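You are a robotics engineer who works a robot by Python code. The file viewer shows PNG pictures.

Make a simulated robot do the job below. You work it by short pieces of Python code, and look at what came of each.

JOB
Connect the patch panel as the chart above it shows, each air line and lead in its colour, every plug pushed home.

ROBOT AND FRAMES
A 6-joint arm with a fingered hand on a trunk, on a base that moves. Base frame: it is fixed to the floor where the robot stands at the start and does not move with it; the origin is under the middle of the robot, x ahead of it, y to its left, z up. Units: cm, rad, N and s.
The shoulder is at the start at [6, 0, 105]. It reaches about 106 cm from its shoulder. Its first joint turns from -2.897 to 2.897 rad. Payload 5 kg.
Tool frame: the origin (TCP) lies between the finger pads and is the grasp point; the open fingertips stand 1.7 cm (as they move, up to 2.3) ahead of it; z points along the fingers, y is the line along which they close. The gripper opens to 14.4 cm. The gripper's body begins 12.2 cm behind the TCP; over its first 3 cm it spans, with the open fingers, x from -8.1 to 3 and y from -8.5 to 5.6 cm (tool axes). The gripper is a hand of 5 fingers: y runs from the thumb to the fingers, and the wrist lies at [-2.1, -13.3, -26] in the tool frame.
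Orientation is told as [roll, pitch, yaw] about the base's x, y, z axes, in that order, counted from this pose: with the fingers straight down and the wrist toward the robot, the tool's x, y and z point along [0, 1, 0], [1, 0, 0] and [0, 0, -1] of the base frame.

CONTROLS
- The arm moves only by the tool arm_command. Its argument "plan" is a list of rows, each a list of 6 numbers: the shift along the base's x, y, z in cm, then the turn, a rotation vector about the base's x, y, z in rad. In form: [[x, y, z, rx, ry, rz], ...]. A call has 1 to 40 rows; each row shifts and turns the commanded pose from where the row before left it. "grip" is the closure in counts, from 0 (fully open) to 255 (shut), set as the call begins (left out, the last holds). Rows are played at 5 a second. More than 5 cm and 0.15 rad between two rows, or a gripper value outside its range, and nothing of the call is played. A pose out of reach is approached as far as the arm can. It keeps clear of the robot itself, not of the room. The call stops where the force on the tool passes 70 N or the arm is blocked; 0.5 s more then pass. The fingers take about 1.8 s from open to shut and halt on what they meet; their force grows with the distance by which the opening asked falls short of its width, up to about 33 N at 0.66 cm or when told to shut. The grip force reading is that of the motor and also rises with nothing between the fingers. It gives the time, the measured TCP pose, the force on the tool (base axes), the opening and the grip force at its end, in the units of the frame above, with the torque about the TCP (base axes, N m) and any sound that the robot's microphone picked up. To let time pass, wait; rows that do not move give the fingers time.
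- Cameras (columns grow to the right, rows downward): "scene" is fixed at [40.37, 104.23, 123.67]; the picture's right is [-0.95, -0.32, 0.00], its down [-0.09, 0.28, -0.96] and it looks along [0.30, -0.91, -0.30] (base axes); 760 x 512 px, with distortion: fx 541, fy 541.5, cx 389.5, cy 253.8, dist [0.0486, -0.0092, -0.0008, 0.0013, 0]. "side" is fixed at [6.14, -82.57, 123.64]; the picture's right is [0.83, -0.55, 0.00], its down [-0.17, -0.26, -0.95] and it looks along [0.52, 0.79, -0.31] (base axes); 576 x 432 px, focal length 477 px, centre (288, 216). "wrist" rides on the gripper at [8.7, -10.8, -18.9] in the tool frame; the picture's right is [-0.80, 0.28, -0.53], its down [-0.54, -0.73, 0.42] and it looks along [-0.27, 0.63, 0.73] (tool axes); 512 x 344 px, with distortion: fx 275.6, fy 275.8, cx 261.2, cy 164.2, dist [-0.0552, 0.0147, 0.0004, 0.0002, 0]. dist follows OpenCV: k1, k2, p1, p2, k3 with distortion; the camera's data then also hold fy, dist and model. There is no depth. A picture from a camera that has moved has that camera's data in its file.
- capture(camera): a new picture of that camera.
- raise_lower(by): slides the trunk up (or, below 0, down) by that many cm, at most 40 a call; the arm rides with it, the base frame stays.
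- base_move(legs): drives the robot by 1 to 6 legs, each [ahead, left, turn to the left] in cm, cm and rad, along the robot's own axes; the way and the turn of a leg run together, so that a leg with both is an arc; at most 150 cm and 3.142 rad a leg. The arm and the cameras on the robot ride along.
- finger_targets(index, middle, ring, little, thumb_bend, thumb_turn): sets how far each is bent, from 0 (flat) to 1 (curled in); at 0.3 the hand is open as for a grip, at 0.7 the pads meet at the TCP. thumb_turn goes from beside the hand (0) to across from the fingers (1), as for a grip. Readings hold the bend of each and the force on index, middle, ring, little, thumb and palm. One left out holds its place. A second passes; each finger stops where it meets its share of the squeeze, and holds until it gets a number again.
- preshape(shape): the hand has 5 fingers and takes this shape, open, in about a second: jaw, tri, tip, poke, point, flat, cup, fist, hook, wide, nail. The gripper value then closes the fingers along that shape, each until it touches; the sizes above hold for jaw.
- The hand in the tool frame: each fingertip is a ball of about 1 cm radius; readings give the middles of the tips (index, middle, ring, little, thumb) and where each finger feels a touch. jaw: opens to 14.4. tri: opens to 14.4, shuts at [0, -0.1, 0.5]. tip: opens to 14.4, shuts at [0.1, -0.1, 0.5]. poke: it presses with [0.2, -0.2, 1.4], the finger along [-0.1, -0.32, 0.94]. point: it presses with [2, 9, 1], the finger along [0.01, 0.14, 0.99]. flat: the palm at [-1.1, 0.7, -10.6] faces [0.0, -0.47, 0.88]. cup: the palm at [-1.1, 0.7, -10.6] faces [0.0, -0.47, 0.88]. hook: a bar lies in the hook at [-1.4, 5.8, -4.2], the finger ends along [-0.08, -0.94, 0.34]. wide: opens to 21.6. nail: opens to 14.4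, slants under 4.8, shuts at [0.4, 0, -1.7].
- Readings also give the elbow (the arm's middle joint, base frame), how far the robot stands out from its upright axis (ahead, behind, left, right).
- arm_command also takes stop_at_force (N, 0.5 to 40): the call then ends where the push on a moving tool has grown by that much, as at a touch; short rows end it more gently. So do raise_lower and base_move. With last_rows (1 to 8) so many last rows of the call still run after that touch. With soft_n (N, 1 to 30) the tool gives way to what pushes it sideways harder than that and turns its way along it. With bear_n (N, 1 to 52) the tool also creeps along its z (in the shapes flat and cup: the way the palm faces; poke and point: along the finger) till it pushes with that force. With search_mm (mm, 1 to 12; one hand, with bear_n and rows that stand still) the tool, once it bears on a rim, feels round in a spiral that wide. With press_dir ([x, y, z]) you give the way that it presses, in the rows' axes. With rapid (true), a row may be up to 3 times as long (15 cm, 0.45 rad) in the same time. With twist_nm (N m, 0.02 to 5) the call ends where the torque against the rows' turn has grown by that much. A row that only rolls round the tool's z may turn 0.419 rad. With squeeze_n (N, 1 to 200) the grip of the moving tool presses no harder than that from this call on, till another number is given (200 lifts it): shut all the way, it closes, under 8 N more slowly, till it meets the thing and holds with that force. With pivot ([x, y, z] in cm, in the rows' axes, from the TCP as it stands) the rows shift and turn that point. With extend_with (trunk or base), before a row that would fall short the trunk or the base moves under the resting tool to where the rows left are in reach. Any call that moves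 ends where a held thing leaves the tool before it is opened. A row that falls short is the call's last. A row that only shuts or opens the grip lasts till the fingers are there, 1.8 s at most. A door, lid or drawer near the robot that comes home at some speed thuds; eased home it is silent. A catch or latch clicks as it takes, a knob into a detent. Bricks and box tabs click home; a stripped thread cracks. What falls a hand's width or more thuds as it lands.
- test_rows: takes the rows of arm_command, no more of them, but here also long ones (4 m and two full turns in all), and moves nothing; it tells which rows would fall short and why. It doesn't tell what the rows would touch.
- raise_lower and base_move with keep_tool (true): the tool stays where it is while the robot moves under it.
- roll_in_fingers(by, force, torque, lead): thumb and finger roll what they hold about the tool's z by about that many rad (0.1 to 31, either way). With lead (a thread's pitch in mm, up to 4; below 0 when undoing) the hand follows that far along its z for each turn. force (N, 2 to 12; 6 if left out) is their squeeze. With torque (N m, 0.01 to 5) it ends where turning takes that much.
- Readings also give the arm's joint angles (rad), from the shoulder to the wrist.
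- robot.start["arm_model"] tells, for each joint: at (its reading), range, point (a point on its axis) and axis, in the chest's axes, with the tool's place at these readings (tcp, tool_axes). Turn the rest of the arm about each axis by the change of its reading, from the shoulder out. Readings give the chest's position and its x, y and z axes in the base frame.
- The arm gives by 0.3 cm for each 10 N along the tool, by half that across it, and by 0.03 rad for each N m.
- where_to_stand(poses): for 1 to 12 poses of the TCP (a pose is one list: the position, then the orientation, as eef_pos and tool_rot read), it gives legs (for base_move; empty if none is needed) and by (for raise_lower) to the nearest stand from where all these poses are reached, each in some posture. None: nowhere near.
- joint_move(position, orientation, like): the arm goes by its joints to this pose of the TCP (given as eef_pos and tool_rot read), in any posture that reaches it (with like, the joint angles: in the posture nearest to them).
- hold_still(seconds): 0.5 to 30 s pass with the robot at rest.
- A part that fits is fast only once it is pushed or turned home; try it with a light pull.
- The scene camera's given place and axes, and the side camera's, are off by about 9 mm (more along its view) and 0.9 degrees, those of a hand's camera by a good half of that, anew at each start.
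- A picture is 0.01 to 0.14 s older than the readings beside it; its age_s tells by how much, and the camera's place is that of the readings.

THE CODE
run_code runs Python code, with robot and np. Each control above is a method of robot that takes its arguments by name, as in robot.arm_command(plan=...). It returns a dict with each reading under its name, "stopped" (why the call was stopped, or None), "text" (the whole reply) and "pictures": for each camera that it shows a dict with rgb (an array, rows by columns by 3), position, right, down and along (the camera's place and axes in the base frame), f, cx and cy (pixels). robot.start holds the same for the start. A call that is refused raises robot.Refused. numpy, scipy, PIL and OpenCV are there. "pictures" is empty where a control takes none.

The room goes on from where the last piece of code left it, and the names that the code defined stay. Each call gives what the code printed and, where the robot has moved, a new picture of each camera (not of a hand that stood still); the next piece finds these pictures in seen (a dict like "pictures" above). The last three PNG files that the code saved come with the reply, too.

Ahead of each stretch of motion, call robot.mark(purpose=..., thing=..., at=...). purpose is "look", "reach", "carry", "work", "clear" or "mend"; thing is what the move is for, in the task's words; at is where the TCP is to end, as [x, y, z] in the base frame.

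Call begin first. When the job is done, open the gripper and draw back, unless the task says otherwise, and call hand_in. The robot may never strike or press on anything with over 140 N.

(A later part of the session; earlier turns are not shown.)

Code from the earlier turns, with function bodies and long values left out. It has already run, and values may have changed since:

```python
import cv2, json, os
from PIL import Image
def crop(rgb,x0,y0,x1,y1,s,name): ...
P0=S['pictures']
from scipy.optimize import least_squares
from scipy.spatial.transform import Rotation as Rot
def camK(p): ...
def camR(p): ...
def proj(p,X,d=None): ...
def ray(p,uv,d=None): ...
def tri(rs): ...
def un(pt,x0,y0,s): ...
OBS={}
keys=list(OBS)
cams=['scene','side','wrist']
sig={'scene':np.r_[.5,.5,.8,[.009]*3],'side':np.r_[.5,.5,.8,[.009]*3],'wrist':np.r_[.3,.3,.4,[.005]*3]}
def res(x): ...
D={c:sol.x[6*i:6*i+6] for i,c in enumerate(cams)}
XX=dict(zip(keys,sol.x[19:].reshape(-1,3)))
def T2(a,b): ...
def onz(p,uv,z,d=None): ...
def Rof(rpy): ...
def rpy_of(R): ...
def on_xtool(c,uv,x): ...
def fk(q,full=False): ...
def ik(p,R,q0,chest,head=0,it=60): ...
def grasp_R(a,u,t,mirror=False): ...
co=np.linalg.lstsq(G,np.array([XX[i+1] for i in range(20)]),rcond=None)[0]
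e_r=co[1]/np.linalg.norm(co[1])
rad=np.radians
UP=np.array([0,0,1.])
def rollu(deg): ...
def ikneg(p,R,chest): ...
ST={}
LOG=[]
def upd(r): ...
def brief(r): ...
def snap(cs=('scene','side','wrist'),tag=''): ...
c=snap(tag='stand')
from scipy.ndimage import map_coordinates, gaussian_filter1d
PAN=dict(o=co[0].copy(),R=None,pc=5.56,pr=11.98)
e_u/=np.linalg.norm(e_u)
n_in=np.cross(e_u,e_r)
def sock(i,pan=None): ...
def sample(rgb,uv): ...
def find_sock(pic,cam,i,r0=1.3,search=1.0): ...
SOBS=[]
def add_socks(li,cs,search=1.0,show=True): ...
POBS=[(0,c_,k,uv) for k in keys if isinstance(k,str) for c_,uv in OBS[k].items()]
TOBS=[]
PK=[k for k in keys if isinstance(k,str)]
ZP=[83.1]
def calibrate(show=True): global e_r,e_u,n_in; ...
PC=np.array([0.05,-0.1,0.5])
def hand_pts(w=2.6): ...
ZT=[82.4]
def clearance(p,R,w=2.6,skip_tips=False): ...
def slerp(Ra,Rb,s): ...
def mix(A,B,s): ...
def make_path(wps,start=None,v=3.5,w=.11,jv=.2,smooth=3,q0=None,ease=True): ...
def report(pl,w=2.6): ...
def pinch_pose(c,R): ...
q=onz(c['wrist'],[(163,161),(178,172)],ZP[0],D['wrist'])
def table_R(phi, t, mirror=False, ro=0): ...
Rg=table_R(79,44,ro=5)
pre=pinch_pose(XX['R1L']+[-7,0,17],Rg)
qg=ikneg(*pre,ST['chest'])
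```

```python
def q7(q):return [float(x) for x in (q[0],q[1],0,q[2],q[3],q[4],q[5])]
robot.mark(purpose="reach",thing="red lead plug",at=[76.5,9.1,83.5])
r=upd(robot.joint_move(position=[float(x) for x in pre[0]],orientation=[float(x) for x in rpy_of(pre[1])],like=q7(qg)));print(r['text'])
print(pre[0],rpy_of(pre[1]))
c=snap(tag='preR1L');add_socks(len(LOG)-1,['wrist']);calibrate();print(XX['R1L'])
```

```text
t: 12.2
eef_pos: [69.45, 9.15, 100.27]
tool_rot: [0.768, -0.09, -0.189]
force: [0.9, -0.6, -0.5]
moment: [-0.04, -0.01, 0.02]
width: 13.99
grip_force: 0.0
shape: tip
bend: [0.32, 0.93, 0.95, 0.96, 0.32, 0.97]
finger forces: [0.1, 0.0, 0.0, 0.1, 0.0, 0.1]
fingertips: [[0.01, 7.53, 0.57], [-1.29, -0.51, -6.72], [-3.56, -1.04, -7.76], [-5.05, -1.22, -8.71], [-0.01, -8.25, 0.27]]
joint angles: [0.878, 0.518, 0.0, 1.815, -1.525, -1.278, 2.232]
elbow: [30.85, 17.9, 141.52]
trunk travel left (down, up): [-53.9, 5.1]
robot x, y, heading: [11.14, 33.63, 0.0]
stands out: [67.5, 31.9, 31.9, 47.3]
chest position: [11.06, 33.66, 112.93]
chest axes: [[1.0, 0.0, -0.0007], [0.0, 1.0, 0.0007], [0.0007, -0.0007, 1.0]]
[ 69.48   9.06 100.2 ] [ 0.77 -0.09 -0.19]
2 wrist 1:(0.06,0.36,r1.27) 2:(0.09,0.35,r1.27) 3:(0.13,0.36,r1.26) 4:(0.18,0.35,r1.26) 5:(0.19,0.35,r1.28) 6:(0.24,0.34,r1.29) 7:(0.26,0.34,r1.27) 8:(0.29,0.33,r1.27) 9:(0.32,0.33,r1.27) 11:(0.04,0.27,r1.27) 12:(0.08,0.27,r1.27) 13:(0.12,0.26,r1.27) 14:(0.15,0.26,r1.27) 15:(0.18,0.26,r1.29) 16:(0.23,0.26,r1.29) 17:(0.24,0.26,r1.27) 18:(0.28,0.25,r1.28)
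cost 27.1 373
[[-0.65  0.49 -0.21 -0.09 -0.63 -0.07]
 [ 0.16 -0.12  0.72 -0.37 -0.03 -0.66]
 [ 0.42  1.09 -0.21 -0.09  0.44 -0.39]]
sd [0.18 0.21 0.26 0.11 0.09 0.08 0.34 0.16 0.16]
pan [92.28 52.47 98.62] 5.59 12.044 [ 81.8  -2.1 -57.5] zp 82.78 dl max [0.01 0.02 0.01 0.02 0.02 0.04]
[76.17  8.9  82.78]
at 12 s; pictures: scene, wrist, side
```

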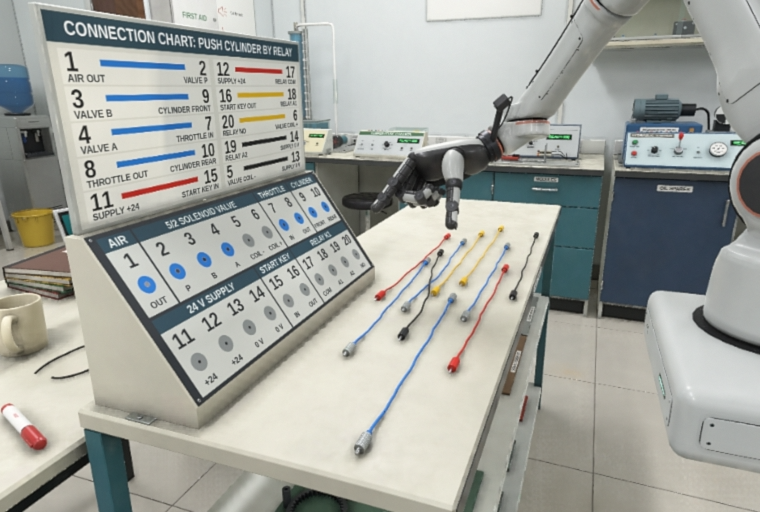

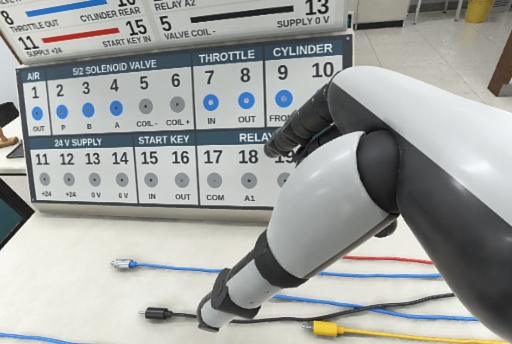

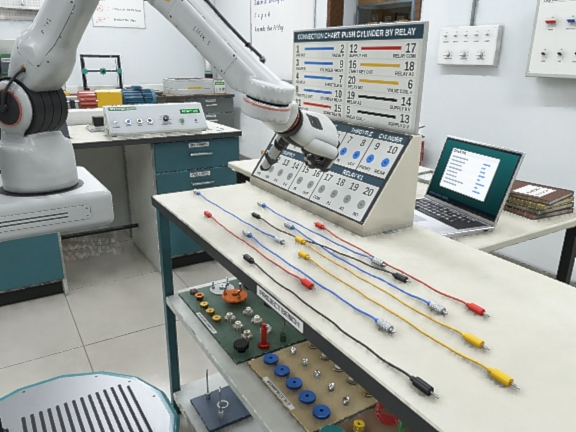

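```python
def go(wps,grip=None,show=True,check=True,w_=2.8,**kw):
    pk={k:kw.pop(k) for k in ('v','w','jv','smooth','ease') if k in kw}
    pl=make_path(wps,**pk)
    if show:report(pl,w_)
    assert pl['err']<5e-3,'ik'
    if check:
        cl=np.array([clearance(p,R,w_,True)[0] for p,R in pl['poses']]).min(0);assert cl.min()>0,cl
    rows=pl['rows']
    if len(rows)>3:
        tr=robot.test_rows(plan=rows[:40])
        if show:print('test:',tr['text'][:300])
    while rows:
        a=dict(plan=rows[:40],**kw);rows=rows[40:]
        if grip is not None:a['grip']=int(grip)
        r=upd(robot.arm_command(**a))
        if r['stopped']:break
    if show:brief(r);print('   miss',ST['p']-pl['end'][0],Rot.from_matrix(ST['R']@pl['end'][1].T).as_rotvec()*57.3,'q',ST['q'])
    return r
ZT[0]=ZP[0]-.7
r=go([pinch_pose(XX['R1L']+[-3,0,10],Rg),pinch_pose(XX['R1L']+[-.3,0,3.5],Rg)],grip=203,v=2.4)
print(r['fingertips'])
c=snap(tag='nearR1L');add_socks(len(LOG)-1,['wrist']);calibrate();print(XX['R1L'])
crop(c['wrist']['rgb'],150,130,370,300,5,'a.png');crop(c['scene']['rgb'],320,200,500,320,6,'b.png')
```

```text
rows 8 ikerr 0.0000 clear(table,panel,chart) [ 3.04  2.53 16.05] 
 qmin [ 0.8   0.52  1.6  -1.53 -1.28  2.05] qmax [ 0.88  0.88  1.81 -1.43 -1.17  2.23] end [ 0.8   0.88  1.6  -1.43 -1.17  2.05]
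test: every row is in reach
fingertips at the last pose, as now bent (base frame): [[83.4, 7.4, 86.7], [74.0, 3.1, 90.4], [73.1, 0.9, 89.6], [72.6, -0.8, 89.1], [67.8, 10.2, 85.6]]
t 14.2 p [75.97, 8.44, 86.56] rot [0.772, -0.087, -0.195] F [-0.1, -0.2, -0.8] w 3.47 ff [0.0, 0.1, 0.0, 0.0, 0.0, 0.0] stop None
   > joints allow a turn about the tool's z of: [0.698, -1.396]
   miss [ 0.1  -0.07 -0.05] [ 0.23 -0.03 -0.15] q [ 0.8   0.88  1.6  -1.43 -1.17  2.05]
[[0.12, 2.28, 0.48], [-1.25, -0.54, -6.64], [-3.59, -1.07, -7.87], [-5.25, -1.17, -8.77], [0.04, -2.82, 0.42]]
3 wrist 4:(0.02,-0.04,r1.26) 5:(0.01,-0.05,r1.28) 6:(0.03,-0.06,r1.28) 7:(0.01,-0.06,r1.26) 8:(0.02,-0.06,r1.27) 13:(0.03,-0.05,r1.26) 14:(0.03,-0.05,r1.26) 15:(0.02,-0.06,r1.28) 16:(0.02,-0.07,r1.28) 17:(0.01,-0.07,r1.26) 18:(0.02,-0.08,r1.27) 19:(0.02,-0.08,r1.27)
cost 28.7 403
[[-0.61  0.51 -0.2  -0.1  -0.63 -0.09]
 [ 0.15 -0.11  0.67 -0.39 -0.04 -0.64]
 [ 0.45  1.05 -0.21 -0.17  0.42 -0.41]]
sd [0.17 0.2  0.26 0.09 0.08 0.08 0.33 0.14 0.14]
pan [92.26 52.44 98.58] 5.59 12.046 [ 81.8  -2.1 -57.5] zp 82.74 dl max [0.01 0.02 0.02 0.03 0.02 0.04]
[76.14  8.87 82.74]
at 14 s; pictures: scene, wrist, side, a.png, b.png
```

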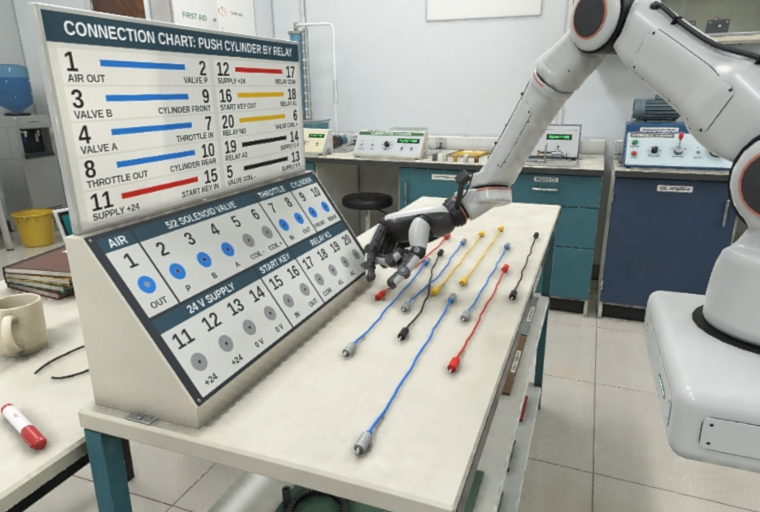

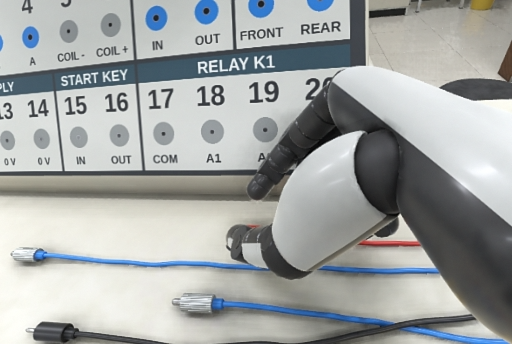

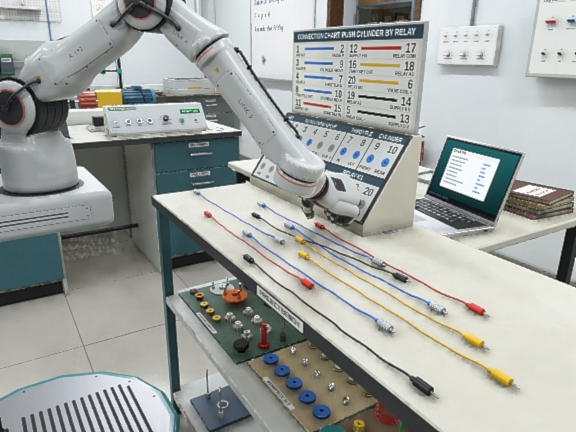

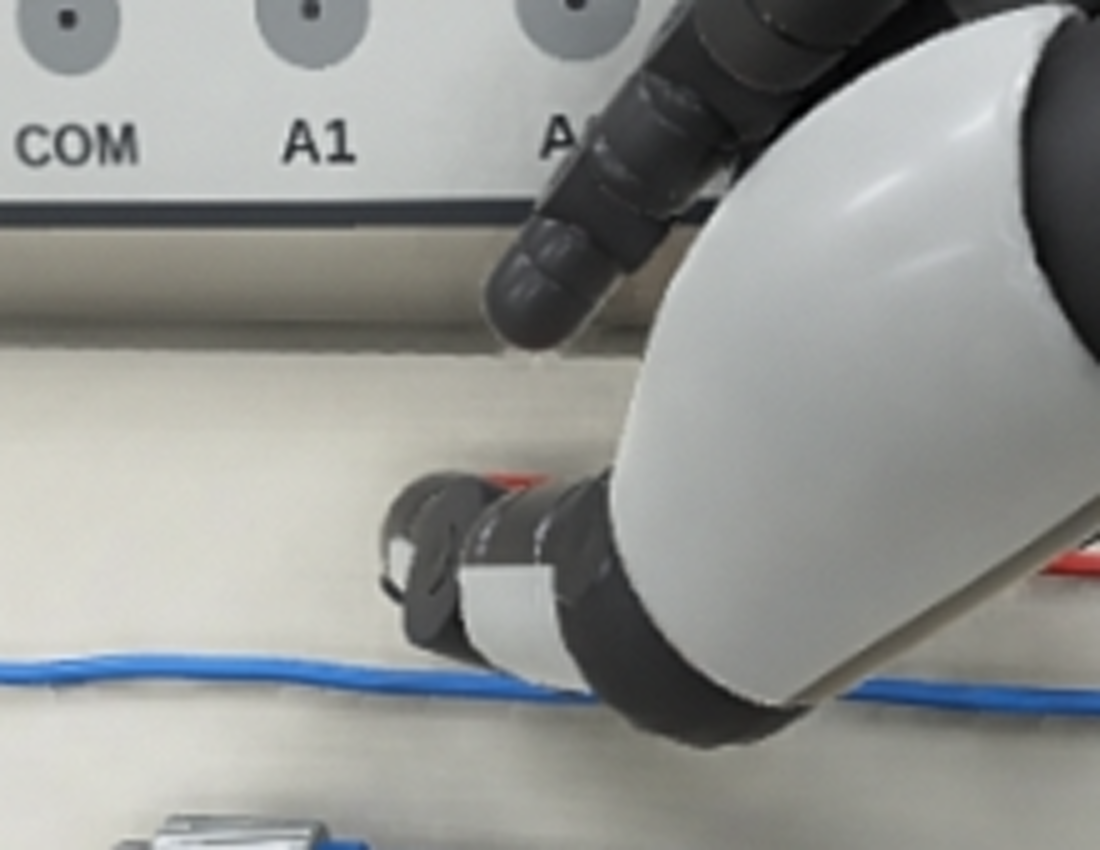

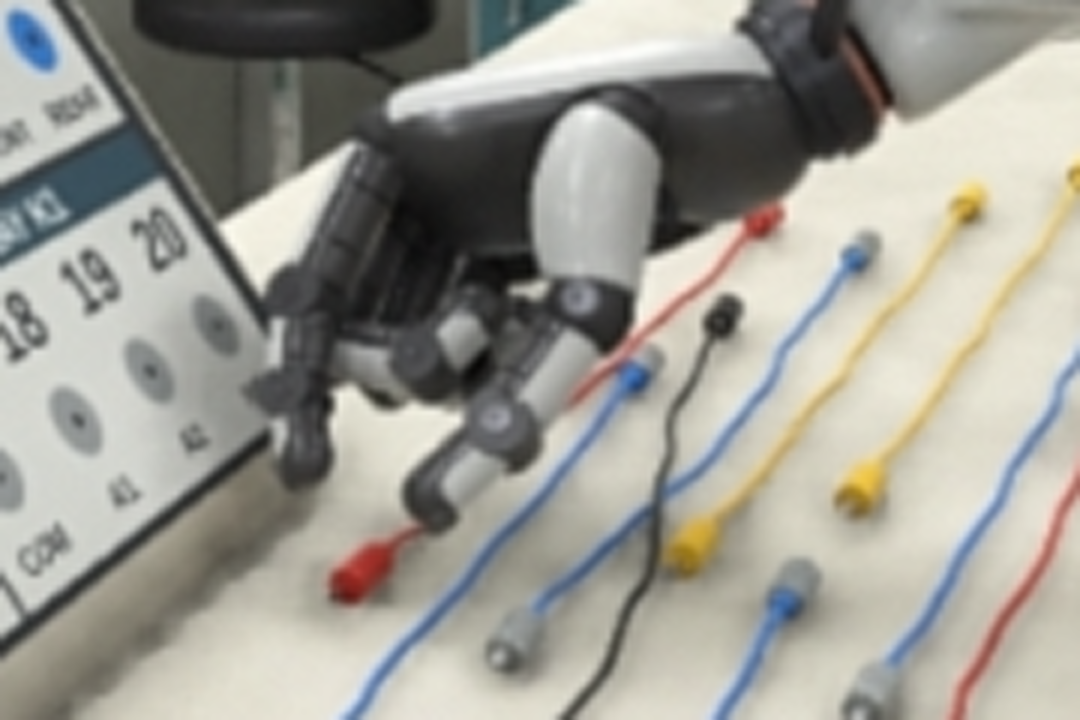

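```python
def overlay(c,cam,pts,box,s,name,circ=None):
    x0,y0,x1,y1=[int(v) for v in box];H,W=c[cam]['rgb'].shape[:2];x0=max(0,x0);y0=max(0,y0);x1=min(W,x1);y1=min(H,y1)
    im=cv2.resize(c[cam]['rgb'][y0:y1,x0:x1],None,fx=s,fy=s,interpolation=cv2.INTER_CUBIC)
    for i,X in enumerate(pts):
        u=(proj(c[cam],X,D[cam])[0]-[x0,y0]+.5)*s-.5
        cv2.circle(im,tuple(int(round(v)) for v in u),2,(0,255,0),-1)
        if circ is not None and circ[i]>0:
            rr=circ[i]*c[cam]['f']/((X-c[cam]['position'])@c[cam]['along'])*s
            cv2.circle(im,tuple(int(round(v)) for v in u),int(rr),(0,255,0),1)
    if name:Image.fromarray(im).save(name)
    return im,(x0,y0,s)
def W_(c,pt):return c['p']+c['R']@np.array(pt)
def tool(c,X):return (X-c['p'])@c['R']
X=tri([ray(c['scene'],un((496,420),320,200,6),D['scene']),ray(c['wrist'],un((445,555),150,130,5),D['wrist'])]);print('thumb IP face',tool(c,X))
X=tri([ray(c['scene'],un((305,460),320,200,6),D['scene']),ray(c['wrist'],un((535,300),150,130,5),D['wrist'])]);print('index tip',tool(c,X))
def on_x(c,cam,uv,x):
    C,v=ray(c[cam],uv,D[cam]);C=tool(c,C);v=v[0]@c['R'];return C+v*(x-C[0])/v[0]
for nm,pt,x in [('thIP',(500,435),.3),('thMCP',(588,315),.8),('thbase',(595,160),1.2),('iDIP',(297,395),.6),('iPIP',(302,295),1.2),('iMCP',(385,140),1.8),('mDIP',(420,362),-1.3)]:print(nm,on_x(c,'scene',un(pt,320,200,6),x))
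pts=[W_(c,t) for t in c['tips']]+[XX['R1L']]
overlay(c,'scene',pts,(340,200,460,310),8,'a.png',[.82]*5+[.7]);overlay(c,'wrist',pts,(180,150,330,290),6,'b.png',[.82]*5+[.7]);overlay(c,'side',pts,(280,170,380,245),9,'c.png',[.82]*5+[.7]);
```

```text
thumb IP face [ 1.02 -4.16 -2.28]
index tip [-0.04  2.26  0.59]
thIP [ 0.3  -4.17 -2.08]
thMCP [ 0.8  -5.53 -6.83]
thbase [  1.2   -3.55 -12.25]
iDIP [ 0.6   3.31 -1.37]
iPIP [ 1.2   4.52 -4.71]
iMCP [  1.8    3.89 -10.86]
mDIP [-1.3   0.59 -4.45]
at 14 s; pictures: a.png, b.png, c.png
```

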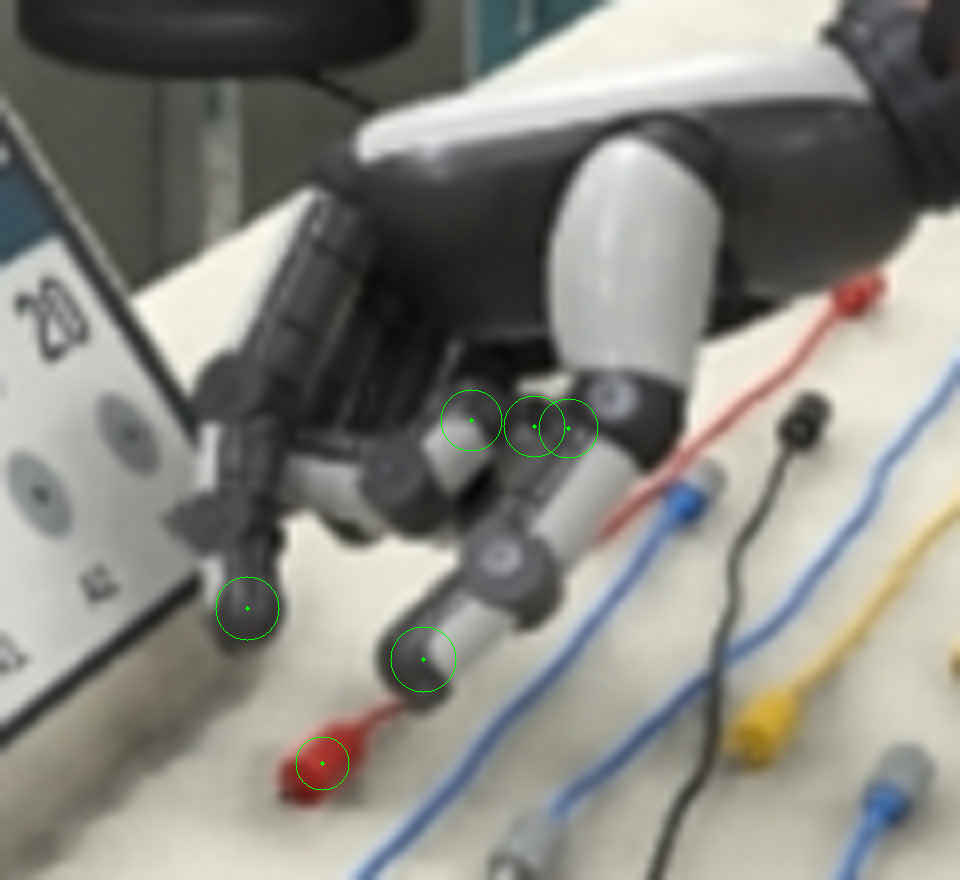

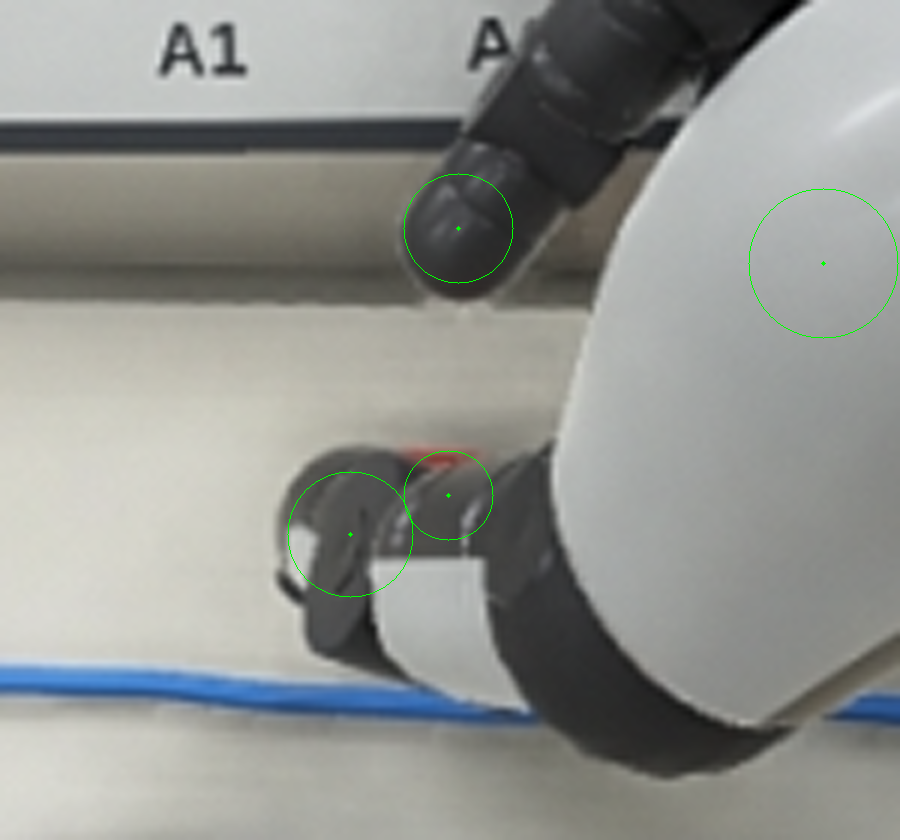

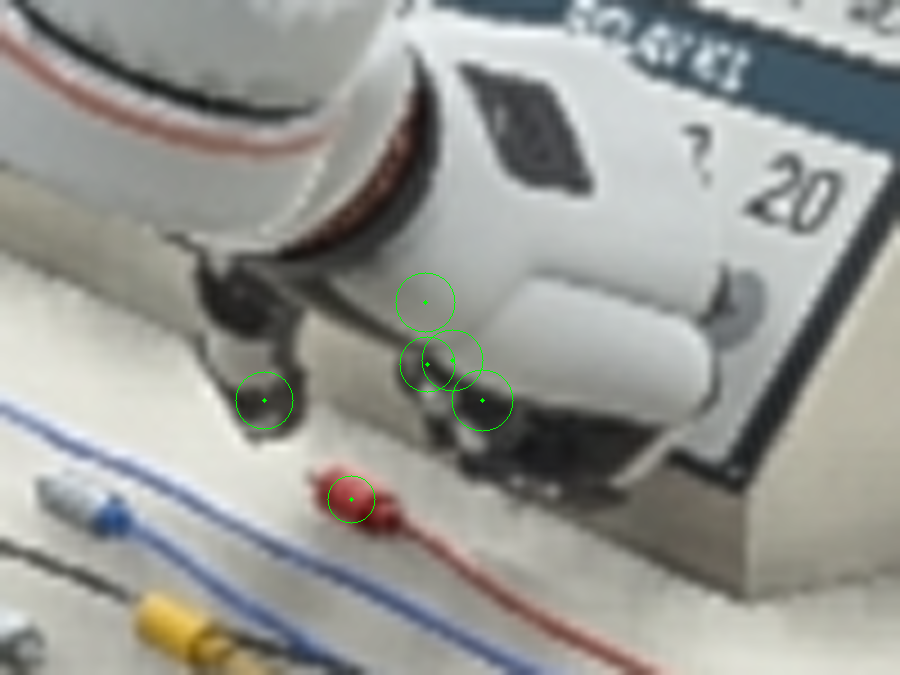

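```python
print('blue line',onz(c['wrist'],[un((380,683),150,130,5),un((560,690),150,130,5),un((900,692),150,130,5)],ZT[0]+.22,D['wrist']))
def hand_pts(w=2.6):
    h=w/2+.85;P_=[]
    def seg(a,b,r,n=4):
        for s in np.linspace(0,1,n):P_.append([*(np.array(a)*(1-s)+np.array(b)*s),r])
    seg((.1,h-.27,.5),(.6,h+.8,-1.4),.92,3);seg((.6,h+.8,-1.4),(1.2,3.7+.3*h,-4.7),1);seg((1.2,3.7+.3*h,-4.7),(1.8,3.9,-10.9),1.1)
    seg((0,-h-.27,.42),(.3,-h-1.6,-2.1),1,3);seg((.3,-h-1.6,-2.1),(.8,-5.5,-6.8),1.2);seg((.8,-5.,-8),(1,-3.6,-12.5),1.9)
    for a,b,m in [((-1.4,4.2,-4),(-1.3,.6,-4.4),(-1.4,4.2,-11)),((-3.8,3.9,-4.7),(-3.7,0,-5.1),(-4,4.2,-11.2)),((-6,2.8,-6.2),(-5.7,-.4,-6.1),(-7,3.3,-11.8))]:
        seg(a,b,1);seg(a,m,1.1)
    seg((-6,3,-12.5),(-4.5,-5,-17),2.2);seg((1,3,-12.5),(0,-5,-17),2.2);seg((-2.1,-7,-18),(-2.1,-13.3,-26),4.5)
    P_.append([9.1,-11.7,-20,3.0])
    return np.array(P_)
PC=np.array([0.08,-0.22,0.47])
ZT[0]=ZP[0]-.7
Rg=table_R(78,43)
tgt=XX['R1L']+[-.05,-.2,0]
print(clearance(*pinch_pose(tgt+[0,0,.25],Rg),w=2.3,skip_tips=True))
r=go([pinch_pose(tgt+[0,0,1.3],Rg)],grip=224,v=.8,w=.03,w_=2.3)
r=upd(robot.arm_command(plan=[[0,0,-.25,0,0,0]]*7,stop_at_force=4));brief(r);print(r['fingertips'],W_(ST,PC))
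c=snap(tag='touchR1L')
pts=[W_(c,t) for t in c['tips'][[0,4]]]+[XX['R1L']]
overlay(c,'scene',pts,(340,220,440,320),9,'a.png');overlay(c,'wrist',pts,(180,150,330,290),6,'b.png');overlay(c,'side',pts,(280,180,380,255),9,'c.png');
```

```text
blue line [[72.87 11.08 82.3 ]
 [72.87  7.87 82.3 ]
 [73.03  2.18 82.3 ]]
(array([ 0.58,  0.8 , 15.79]), (np.int64(40), np.int64(24), np.int64(6)))
rows 5 ikerr 0.0000 clear(table,panel,chart) [ 0.98  1.19 15.79] 
 qmin [ 0.78  0.88  1.55 -1.52 -1.17  2.06] qmax [ 0.8   0.91  1.6  -1.43 -1.1   2.14] end [ 0.78  0.91  1.55 -1.52 -1.1   2.14]
test: every row is in reach
fingertips at the last pose, as now bent (base frame): [[78.5, 8.1, 84.0], [74.4, 3.0, 88.4], [73.5, 0.6, 87.6], [72.9, -1.1, 87.2], [73.5, 9.1, 84.0]]
t 15.7 p [76.19, 8.12, 84.22] rot [0.747, 0.001, -0.209] F [-0.8, -0.5, -0.7] w 1.67 ff [0.0, 0.0, 0.1, 0.1, 0.1, 0.1] stop None
   > joints allow a turn about the tool's z of: [0.698, -1.222]
   miss [-0.03 -0.14 -0.11] [-0.18  0.1   0.03] q [ 0.78  0.91  1.55 -1.52 -1.1   2.14]
t 17.1 p [76.2, 8.21, 83.74] rot [0.746, 0.001, -0.209] F [0.1, -0.4, 1.3] w 1.85 ff [0.1, 0.0, 0.0, 0.1, 1.1, 0.0] stop stopped in row 5: the force on the tool changed by as much as was asked; the commanded pose now lies on the row's line, as far along as the tool got
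   > touch: [-, -, -, -, [-0.84, -2.2, 1.59]]
   > joints allow a turn about the tool's z of: [0.698, -1.222]
   > stopped in row 5: the force on the tool changed by as much as was asked; the commanded pose now lies on the row's line, as far along as the tool got
[[0.04, 1.79, 0.5], [-1.18, -0.53, -6.78], [-3.47, -1.05, -7.89], [-5.06, -1.08, -8.81], [-0.04, -2.04, 0.43]] [76.06  8.63 83.45]
at 17 s; pictures: scene, wrist, side, a.png, b.png, c.png
```

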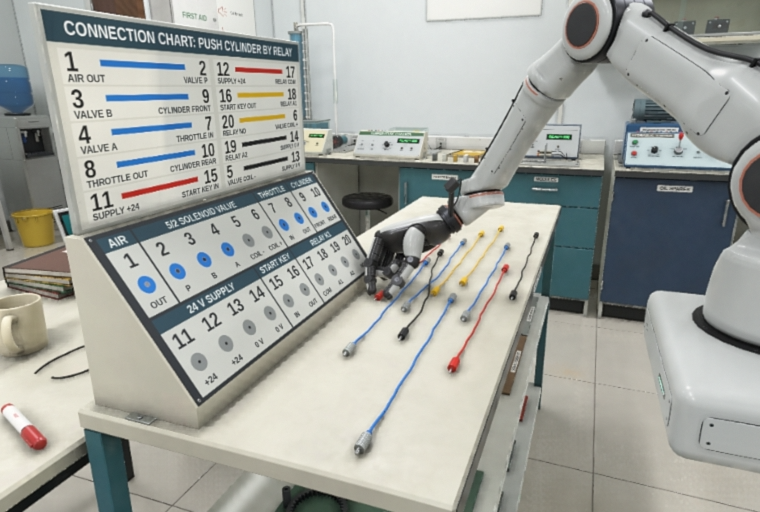

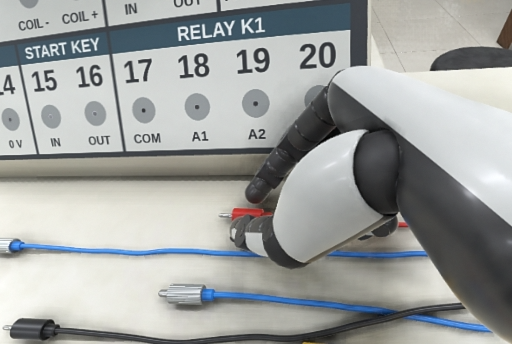

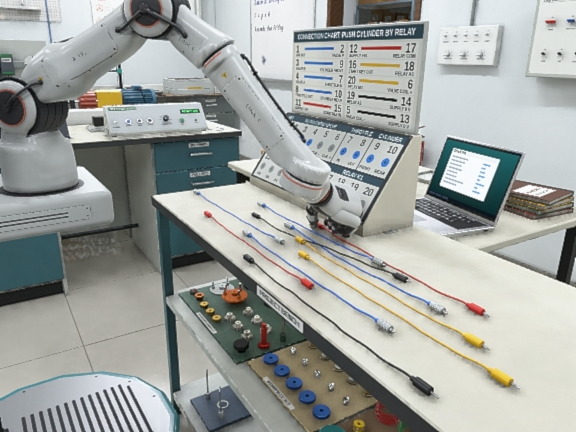

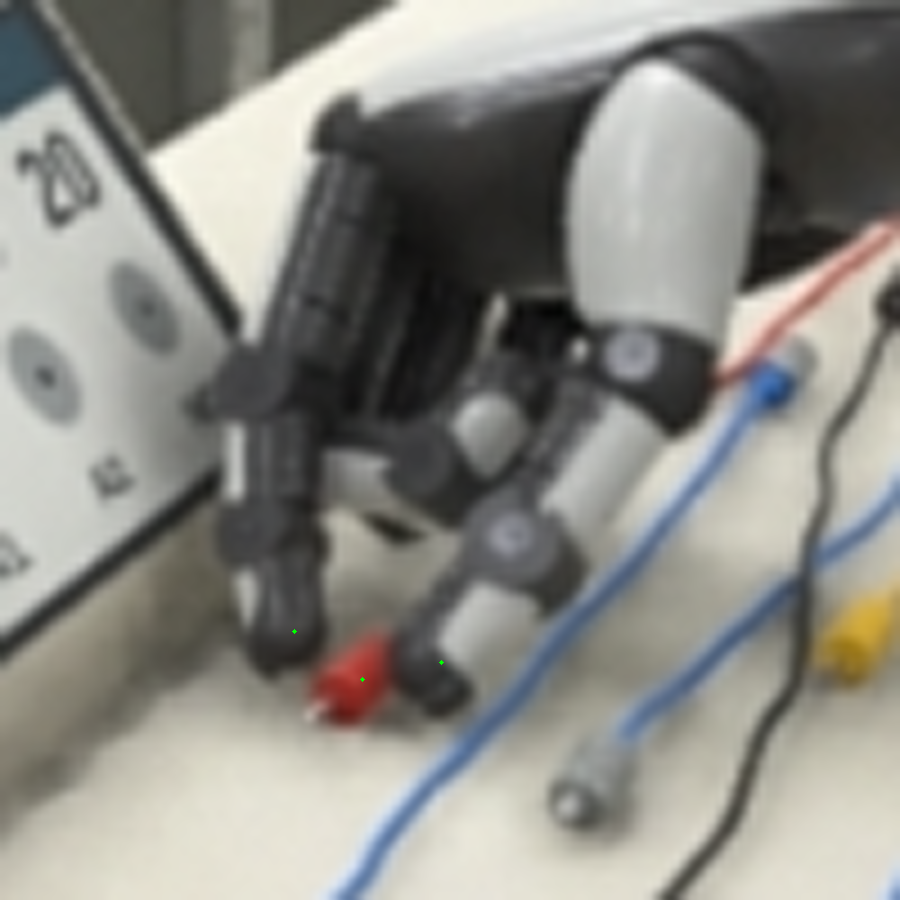

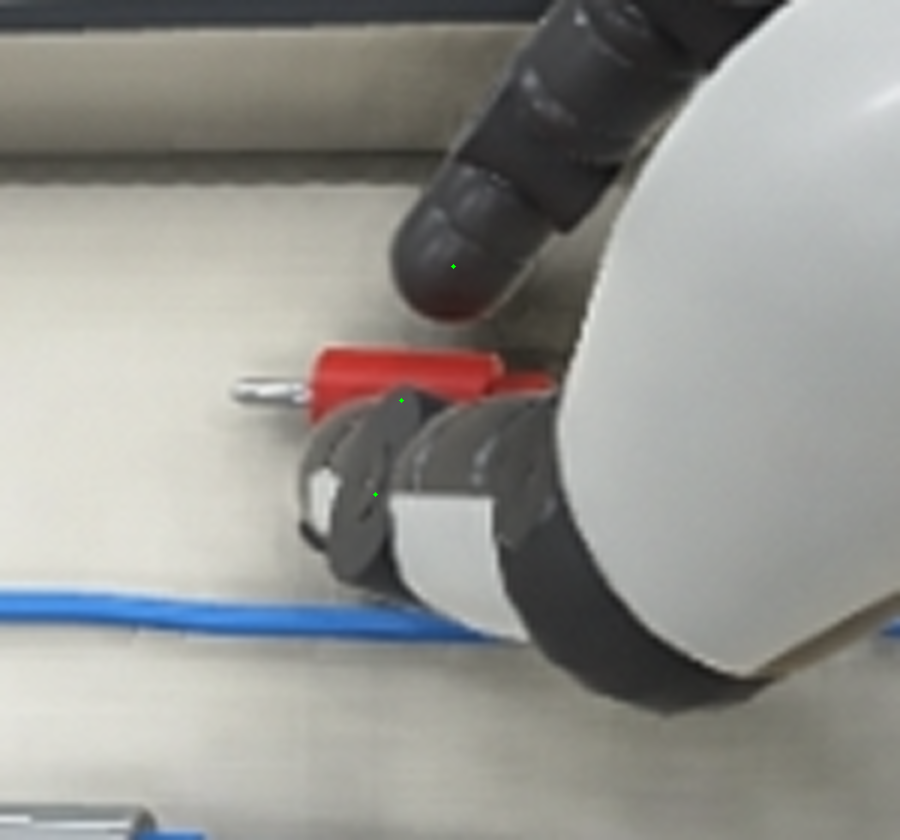

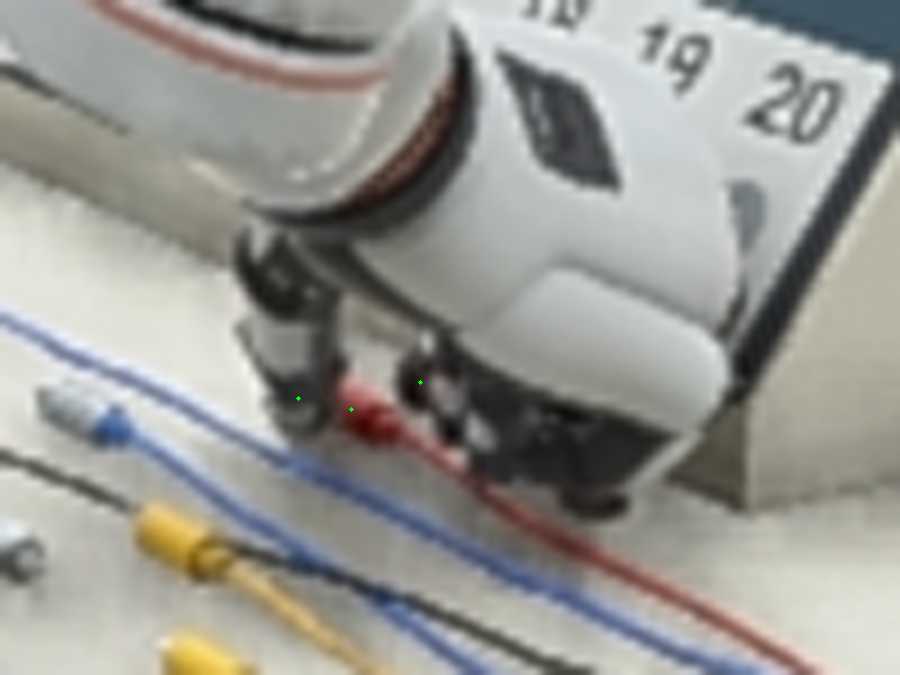

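```python
ZT[0]=82.02
Rg=table_R(78,43,ro=-4)
pc=W_(ST,PC)+[0,0,-.22]
r=go([pinch_pose(pc,Rg)],w=.025,w_=1.8,check=False);print(r['fingertips'])
r=upd(robot.arm_command(plan=[[0]*6],grip=255,squeeze_n=20));print(r['text'])
c=snap(tag='gripR1L')
pts=[W_(c,t) for t in c['tips'][[0,4]]]
overlay(c,'scene',pts,(340,220,440,320),9,'a.png');overlay(c,'wrist',pts,(200,170,310,270),9,'b.png');
```

```text
rows 4 ikerr 0.0000 clear(table,panel,chart) [ 0.16  0.68 15.59] 
 qmin [ 0.77  0.92  1.51 -1.61 -1.1   2.13] qmax [ 0.78  0.94  1.55 -1.52 -1.09  2.25] end [ 0.77  0.94  1.51 -1.61 -1.09  2.25]
test: every row is in reach
fingertips at the last pose, as now bent (base frame): [[78.0, 8.3, 83.1], [74.8, 2.9, 87.6], [73.8, 0.6, 86.9], [73.3, -1.1, 86.5], [74.3, 8.9, 83.3]]
t 18.3 p [76.22, 8.16, 83.73] rot [0.753, 0.07, -0.212] F [-0.2, 0.2, 7.5] w 1.71 ff [7.3, 0.1, 0.0, 0.0, 0.0, 0.0] stop None
   > touch: [[-0.58, 1.93, 1.57], -, -, -, -]
   > joints allow a turn about the tool's z of: [0.524, -1.222]
   miss [ 0.   -0.04  0.23] [ 0.14 -0.02 -0.16] q [ 0.77  0.93  1.51 -1.61 -1.09  2.25]
[[0.1, 1.74, 0.64], [-1.18, -0.53, -6.78], [-3.47, -1.05, -7.89], [-5.06, -1.08, -8.81], [-0.13, -1.95, 0.45]]
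t: 19.6
eef_pos: [76.19, 8.04, 83.64]
tool_rot: [0.751, 0.072, -0.213]
force: [1.3, -0.8, 5.3]
mean force: [1.02, -0.59, 5.8]
moment: [0.01, -0.05, -0.03]
width: 0.73
grip_force: 20.3
shape: tip
bend: [0.69, 0.97, 0.99, 1.0, 0.68, 1.0]
finger forces: [17.3, 0.0, 0.0, 0.0, 16.9, 0.1]
fingertips: [[0.26, 1.06, 0.54], [-1.15, -0.51, -7.6], [-3.53, -0.98, -8.64], [-5.08, -0.99, -9.49], [-0.07, -1.42, 0.43]]
touch: [[0.01, 0.51, 0.67], -, -, -, [-0.11, -0.63, 0.72]]
joint angles: [0.77, 0.93, 0.0, 1.51, -1.609, -1.089, 2.251]
elbow: [38.96, 12.49, 130.54]
joints allow a turn about the tool's z of: [0.524, -1.222]
trunk travel left (down, up): [-53.9, 5.1]
robot x, y, heading: [11.14, 33.63, 0.0]
stands out: [70.0, 31.9, 31.9, 48.2]
chest position: [11.08, 33.64, 112.93]
chest axes: [[1.0, 0.0, -0.001], [0.0, 1.0, 0.0008], [0.001, -0.0008, 1.0]]
at 20 s; pictures: scene, wrist, side, a.png, b.png
```

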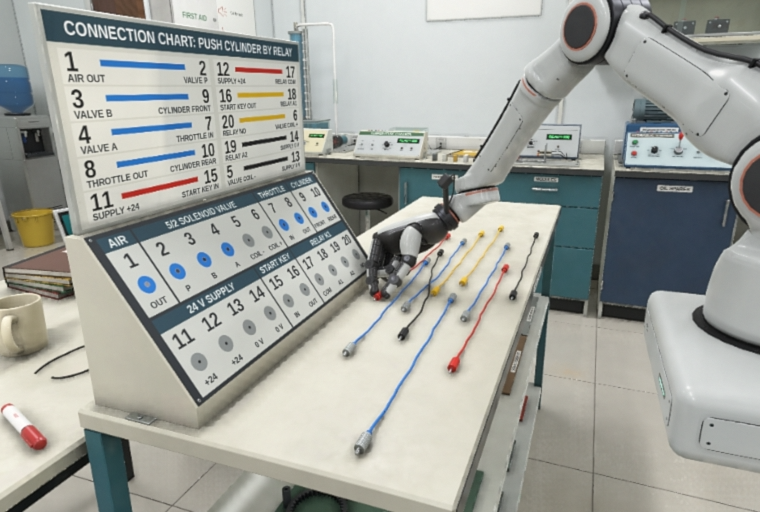

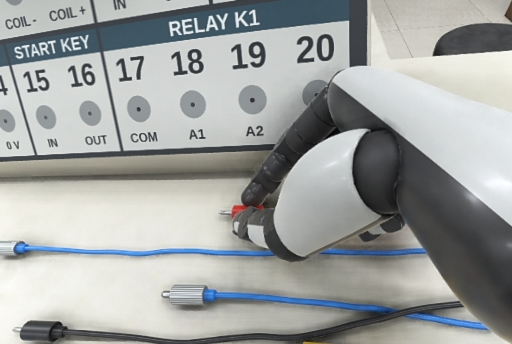

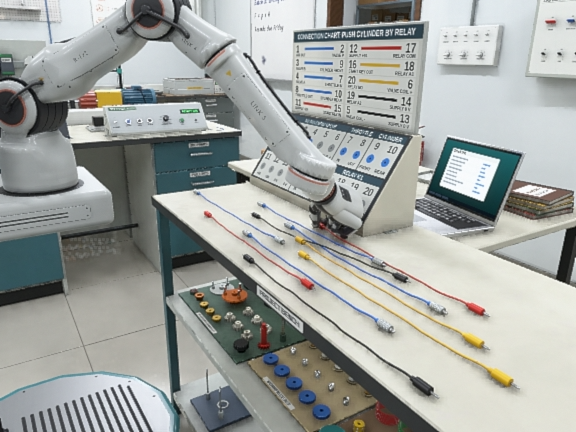

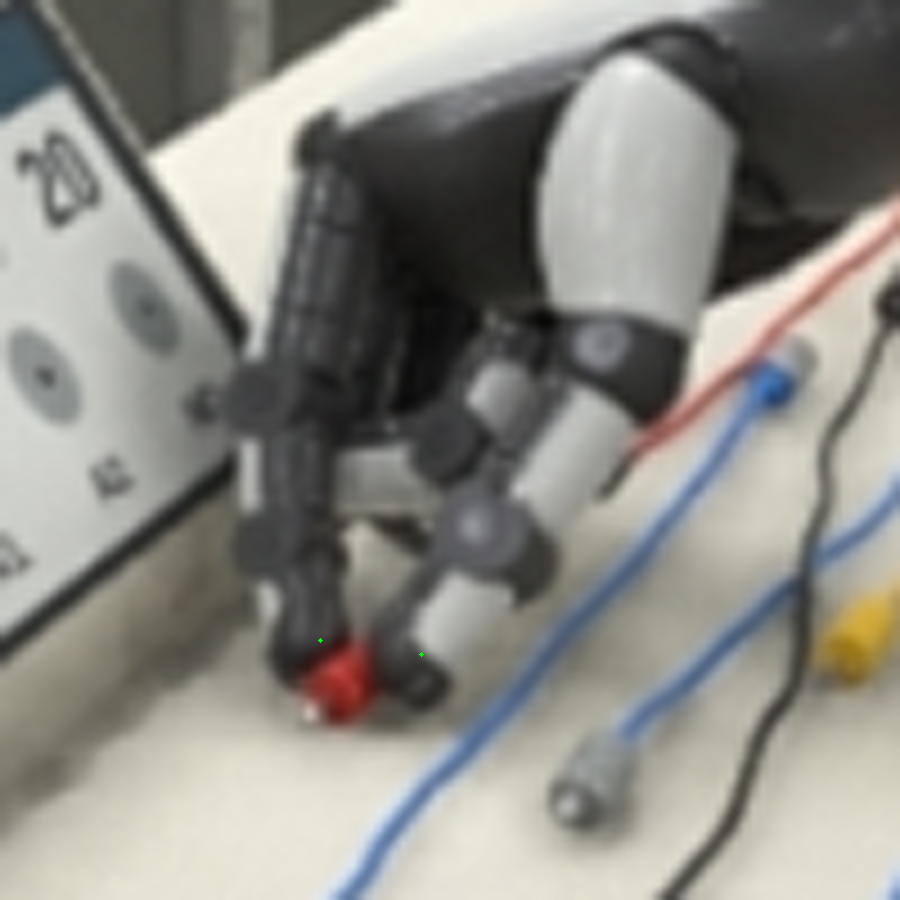

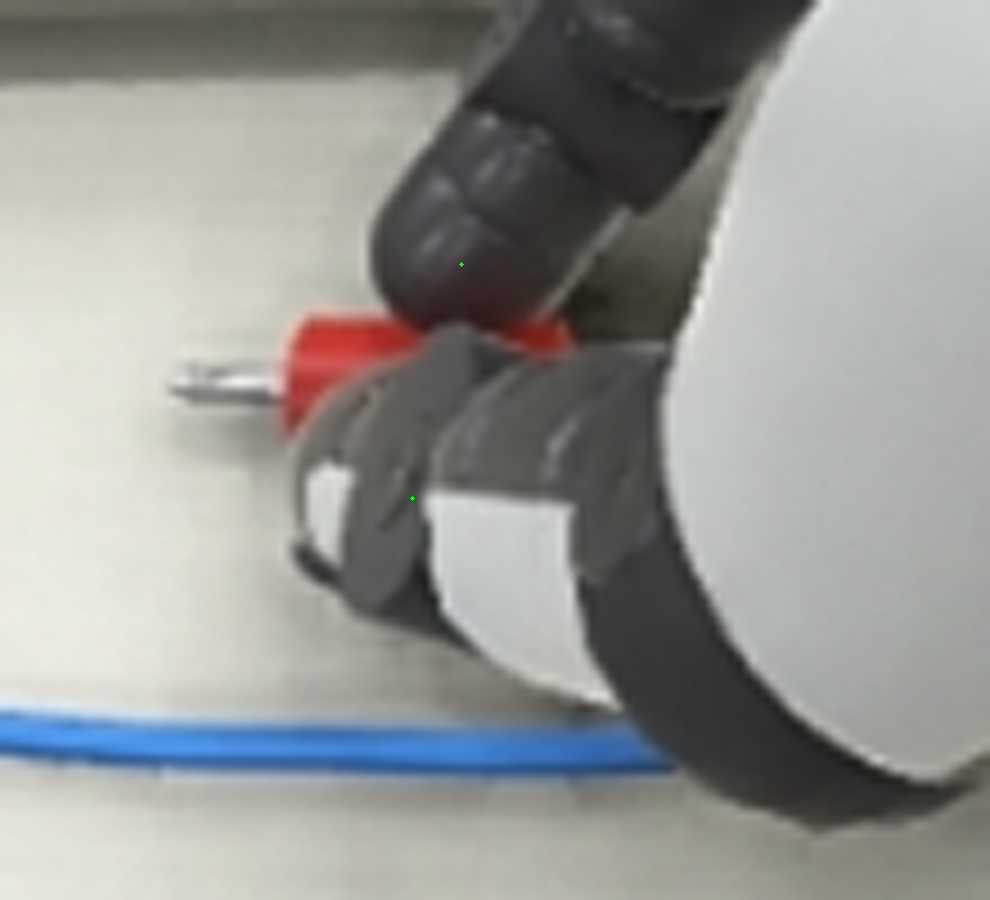

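```python
def hand_R(phi,pitch,ro,t,mirror=False):
    a=np.array([np.cos(rad(phi))*np.cos(rad(pitch)),np.sin(rad(phi))*np.cos(rad(pitch)),-np.sin(rad(pitch))]);R=grasp_R(a,UP,rad(t),mirror)
    u0=UP-a*(UP@a);u0/=np.linalg.norm(u0)
    return grasp_R(a,u0*np.cos(rad(ro))-R[:,1]*np.sin(rad(ro)),rad(t),mirror)
PHI=np.degrees(np.arctan2(n_in[1],n_in[0]));PIT=np.degrees(-np.arcsin(n_in[2]));print(PHI,PIT)
tipw=tri([ray(c['scene'],un((310,714),340,220,9),D['scene']),ray(c['wrist'],un((168,385),200,170,9),D['wrist'])]);print(tipw,tool(c,tipw))
print(onz(c['wrist'],[un(p,200,170,9) for p in [(168,385),(283,385)]],82.72,D['wrist']))
robot.mark(purpose="carry",thing="red lead plug to socket 12",at=[float(x) for x in sock(12)-2*n_in])
r=upd(robot.arm_command(plan=[[0,0,.5,0,0,0],[-.1,0,1,0,0,0],[-.1,.2,1.5,0,0,0]]));brief(r)
c=snap(tag='liftR1L')
overlay(c,'scene',[],(340,200,440,300),9,'a.png');overlay(c,'wrist',[],(200,170,310,270),9,'b.png');
wps=[pinch_pose([76,13,92],hand_R(76,0,0,43)),pinch_pose([76.5,26,96],hand_R(55,0,0,43)),pinch_pose([76.5,40,97],hand_R(20,8,5,43)),pinch_pose([77.5,47,96],hand_R(PHI,28,8,43)),pinch_pose(sock(12)-5.2*n_in,hand_R(PHI,PIT,8,43))]
pl=make_path(wps);report(pl);print(pl['Q'][::8]);print(robot.test_rows(plan=pl['rows'][:40])['text'])
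```

```text
-1.48479778945643 35.13240450983633
[76.42 11.35 82.78] [ 1.79 -0.41  2.9 ]
[[76.41 11.36 82.72]
 [76.39 10.18 82.72]]
t 20.9 p [75.96, 8.38, 85.81] rot [0.749, 0.073, -0.212] F [0.0, -0.9, 0.2] w 0.0 ff [0.0, 0.0, 0.0, 0.0, 0.1, 0.0] stop stopped in row 3: the held thing left the tool; the commanded pose is now the measured one
   > joints allow a turn about the tool's z of: [0.524, -1.222]
   > stopped in row 3: the held thing left the tool; the commanded pose is now the measured one
rows 27 ikerr 0.0001 clear(table,panel,chart) [2.44 1.98 8.89] 
 qmin [-0.5   0.18  1.36 -1.62 -1.58 -0.33] qmax [ 0.77  0.88  2.36  2.85 -0.39  2.28] end [-0.47  0.79  1.36  2.85 -1.58 -0.33]
[[ 0.77  0.88  1.54 -1.62 -1.1   2.28]
 [ 0.73  0.71  1.73 -1.52 -1.03  2.2 ]
 [ 0.65  0.55  1.94 -1.37 -0.89  2.09]
 [ 0.48  0.36  2.18 -1.03 -0.65  1.87]
 [ 0.27  0.24  2.32 -0.44 -0.44  1.43]
 [ 0.01  0.18  2.36  0.68 -0.42  0.61]
 [-0.23  0.21  2.29  1.54 -0.64  0.14]
 [-0.39  0.29  2.13  2.03 -0.9  -0.03]
 [-0.47  0.4   1.94  2.37 -1.14 -0.13]
 [-0.5   0.56  1.67  2.67 -1.41 -0.2 ]
 [-0.48  0.76  1.4   2.83 -1.57 -0.31]]
every row is in reach
fingertips at the last pose, as now bent (base frame): [[81.2, 46.2, 91.7], [78.6, 48.1, 98.6], [76.1, 48.5, 99.4], [74.4, 48.7, 100.0], [80.8, 47.9, 91.7]]
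at 21 s; pictures: scene, wrist, side, a.png, b.png
```

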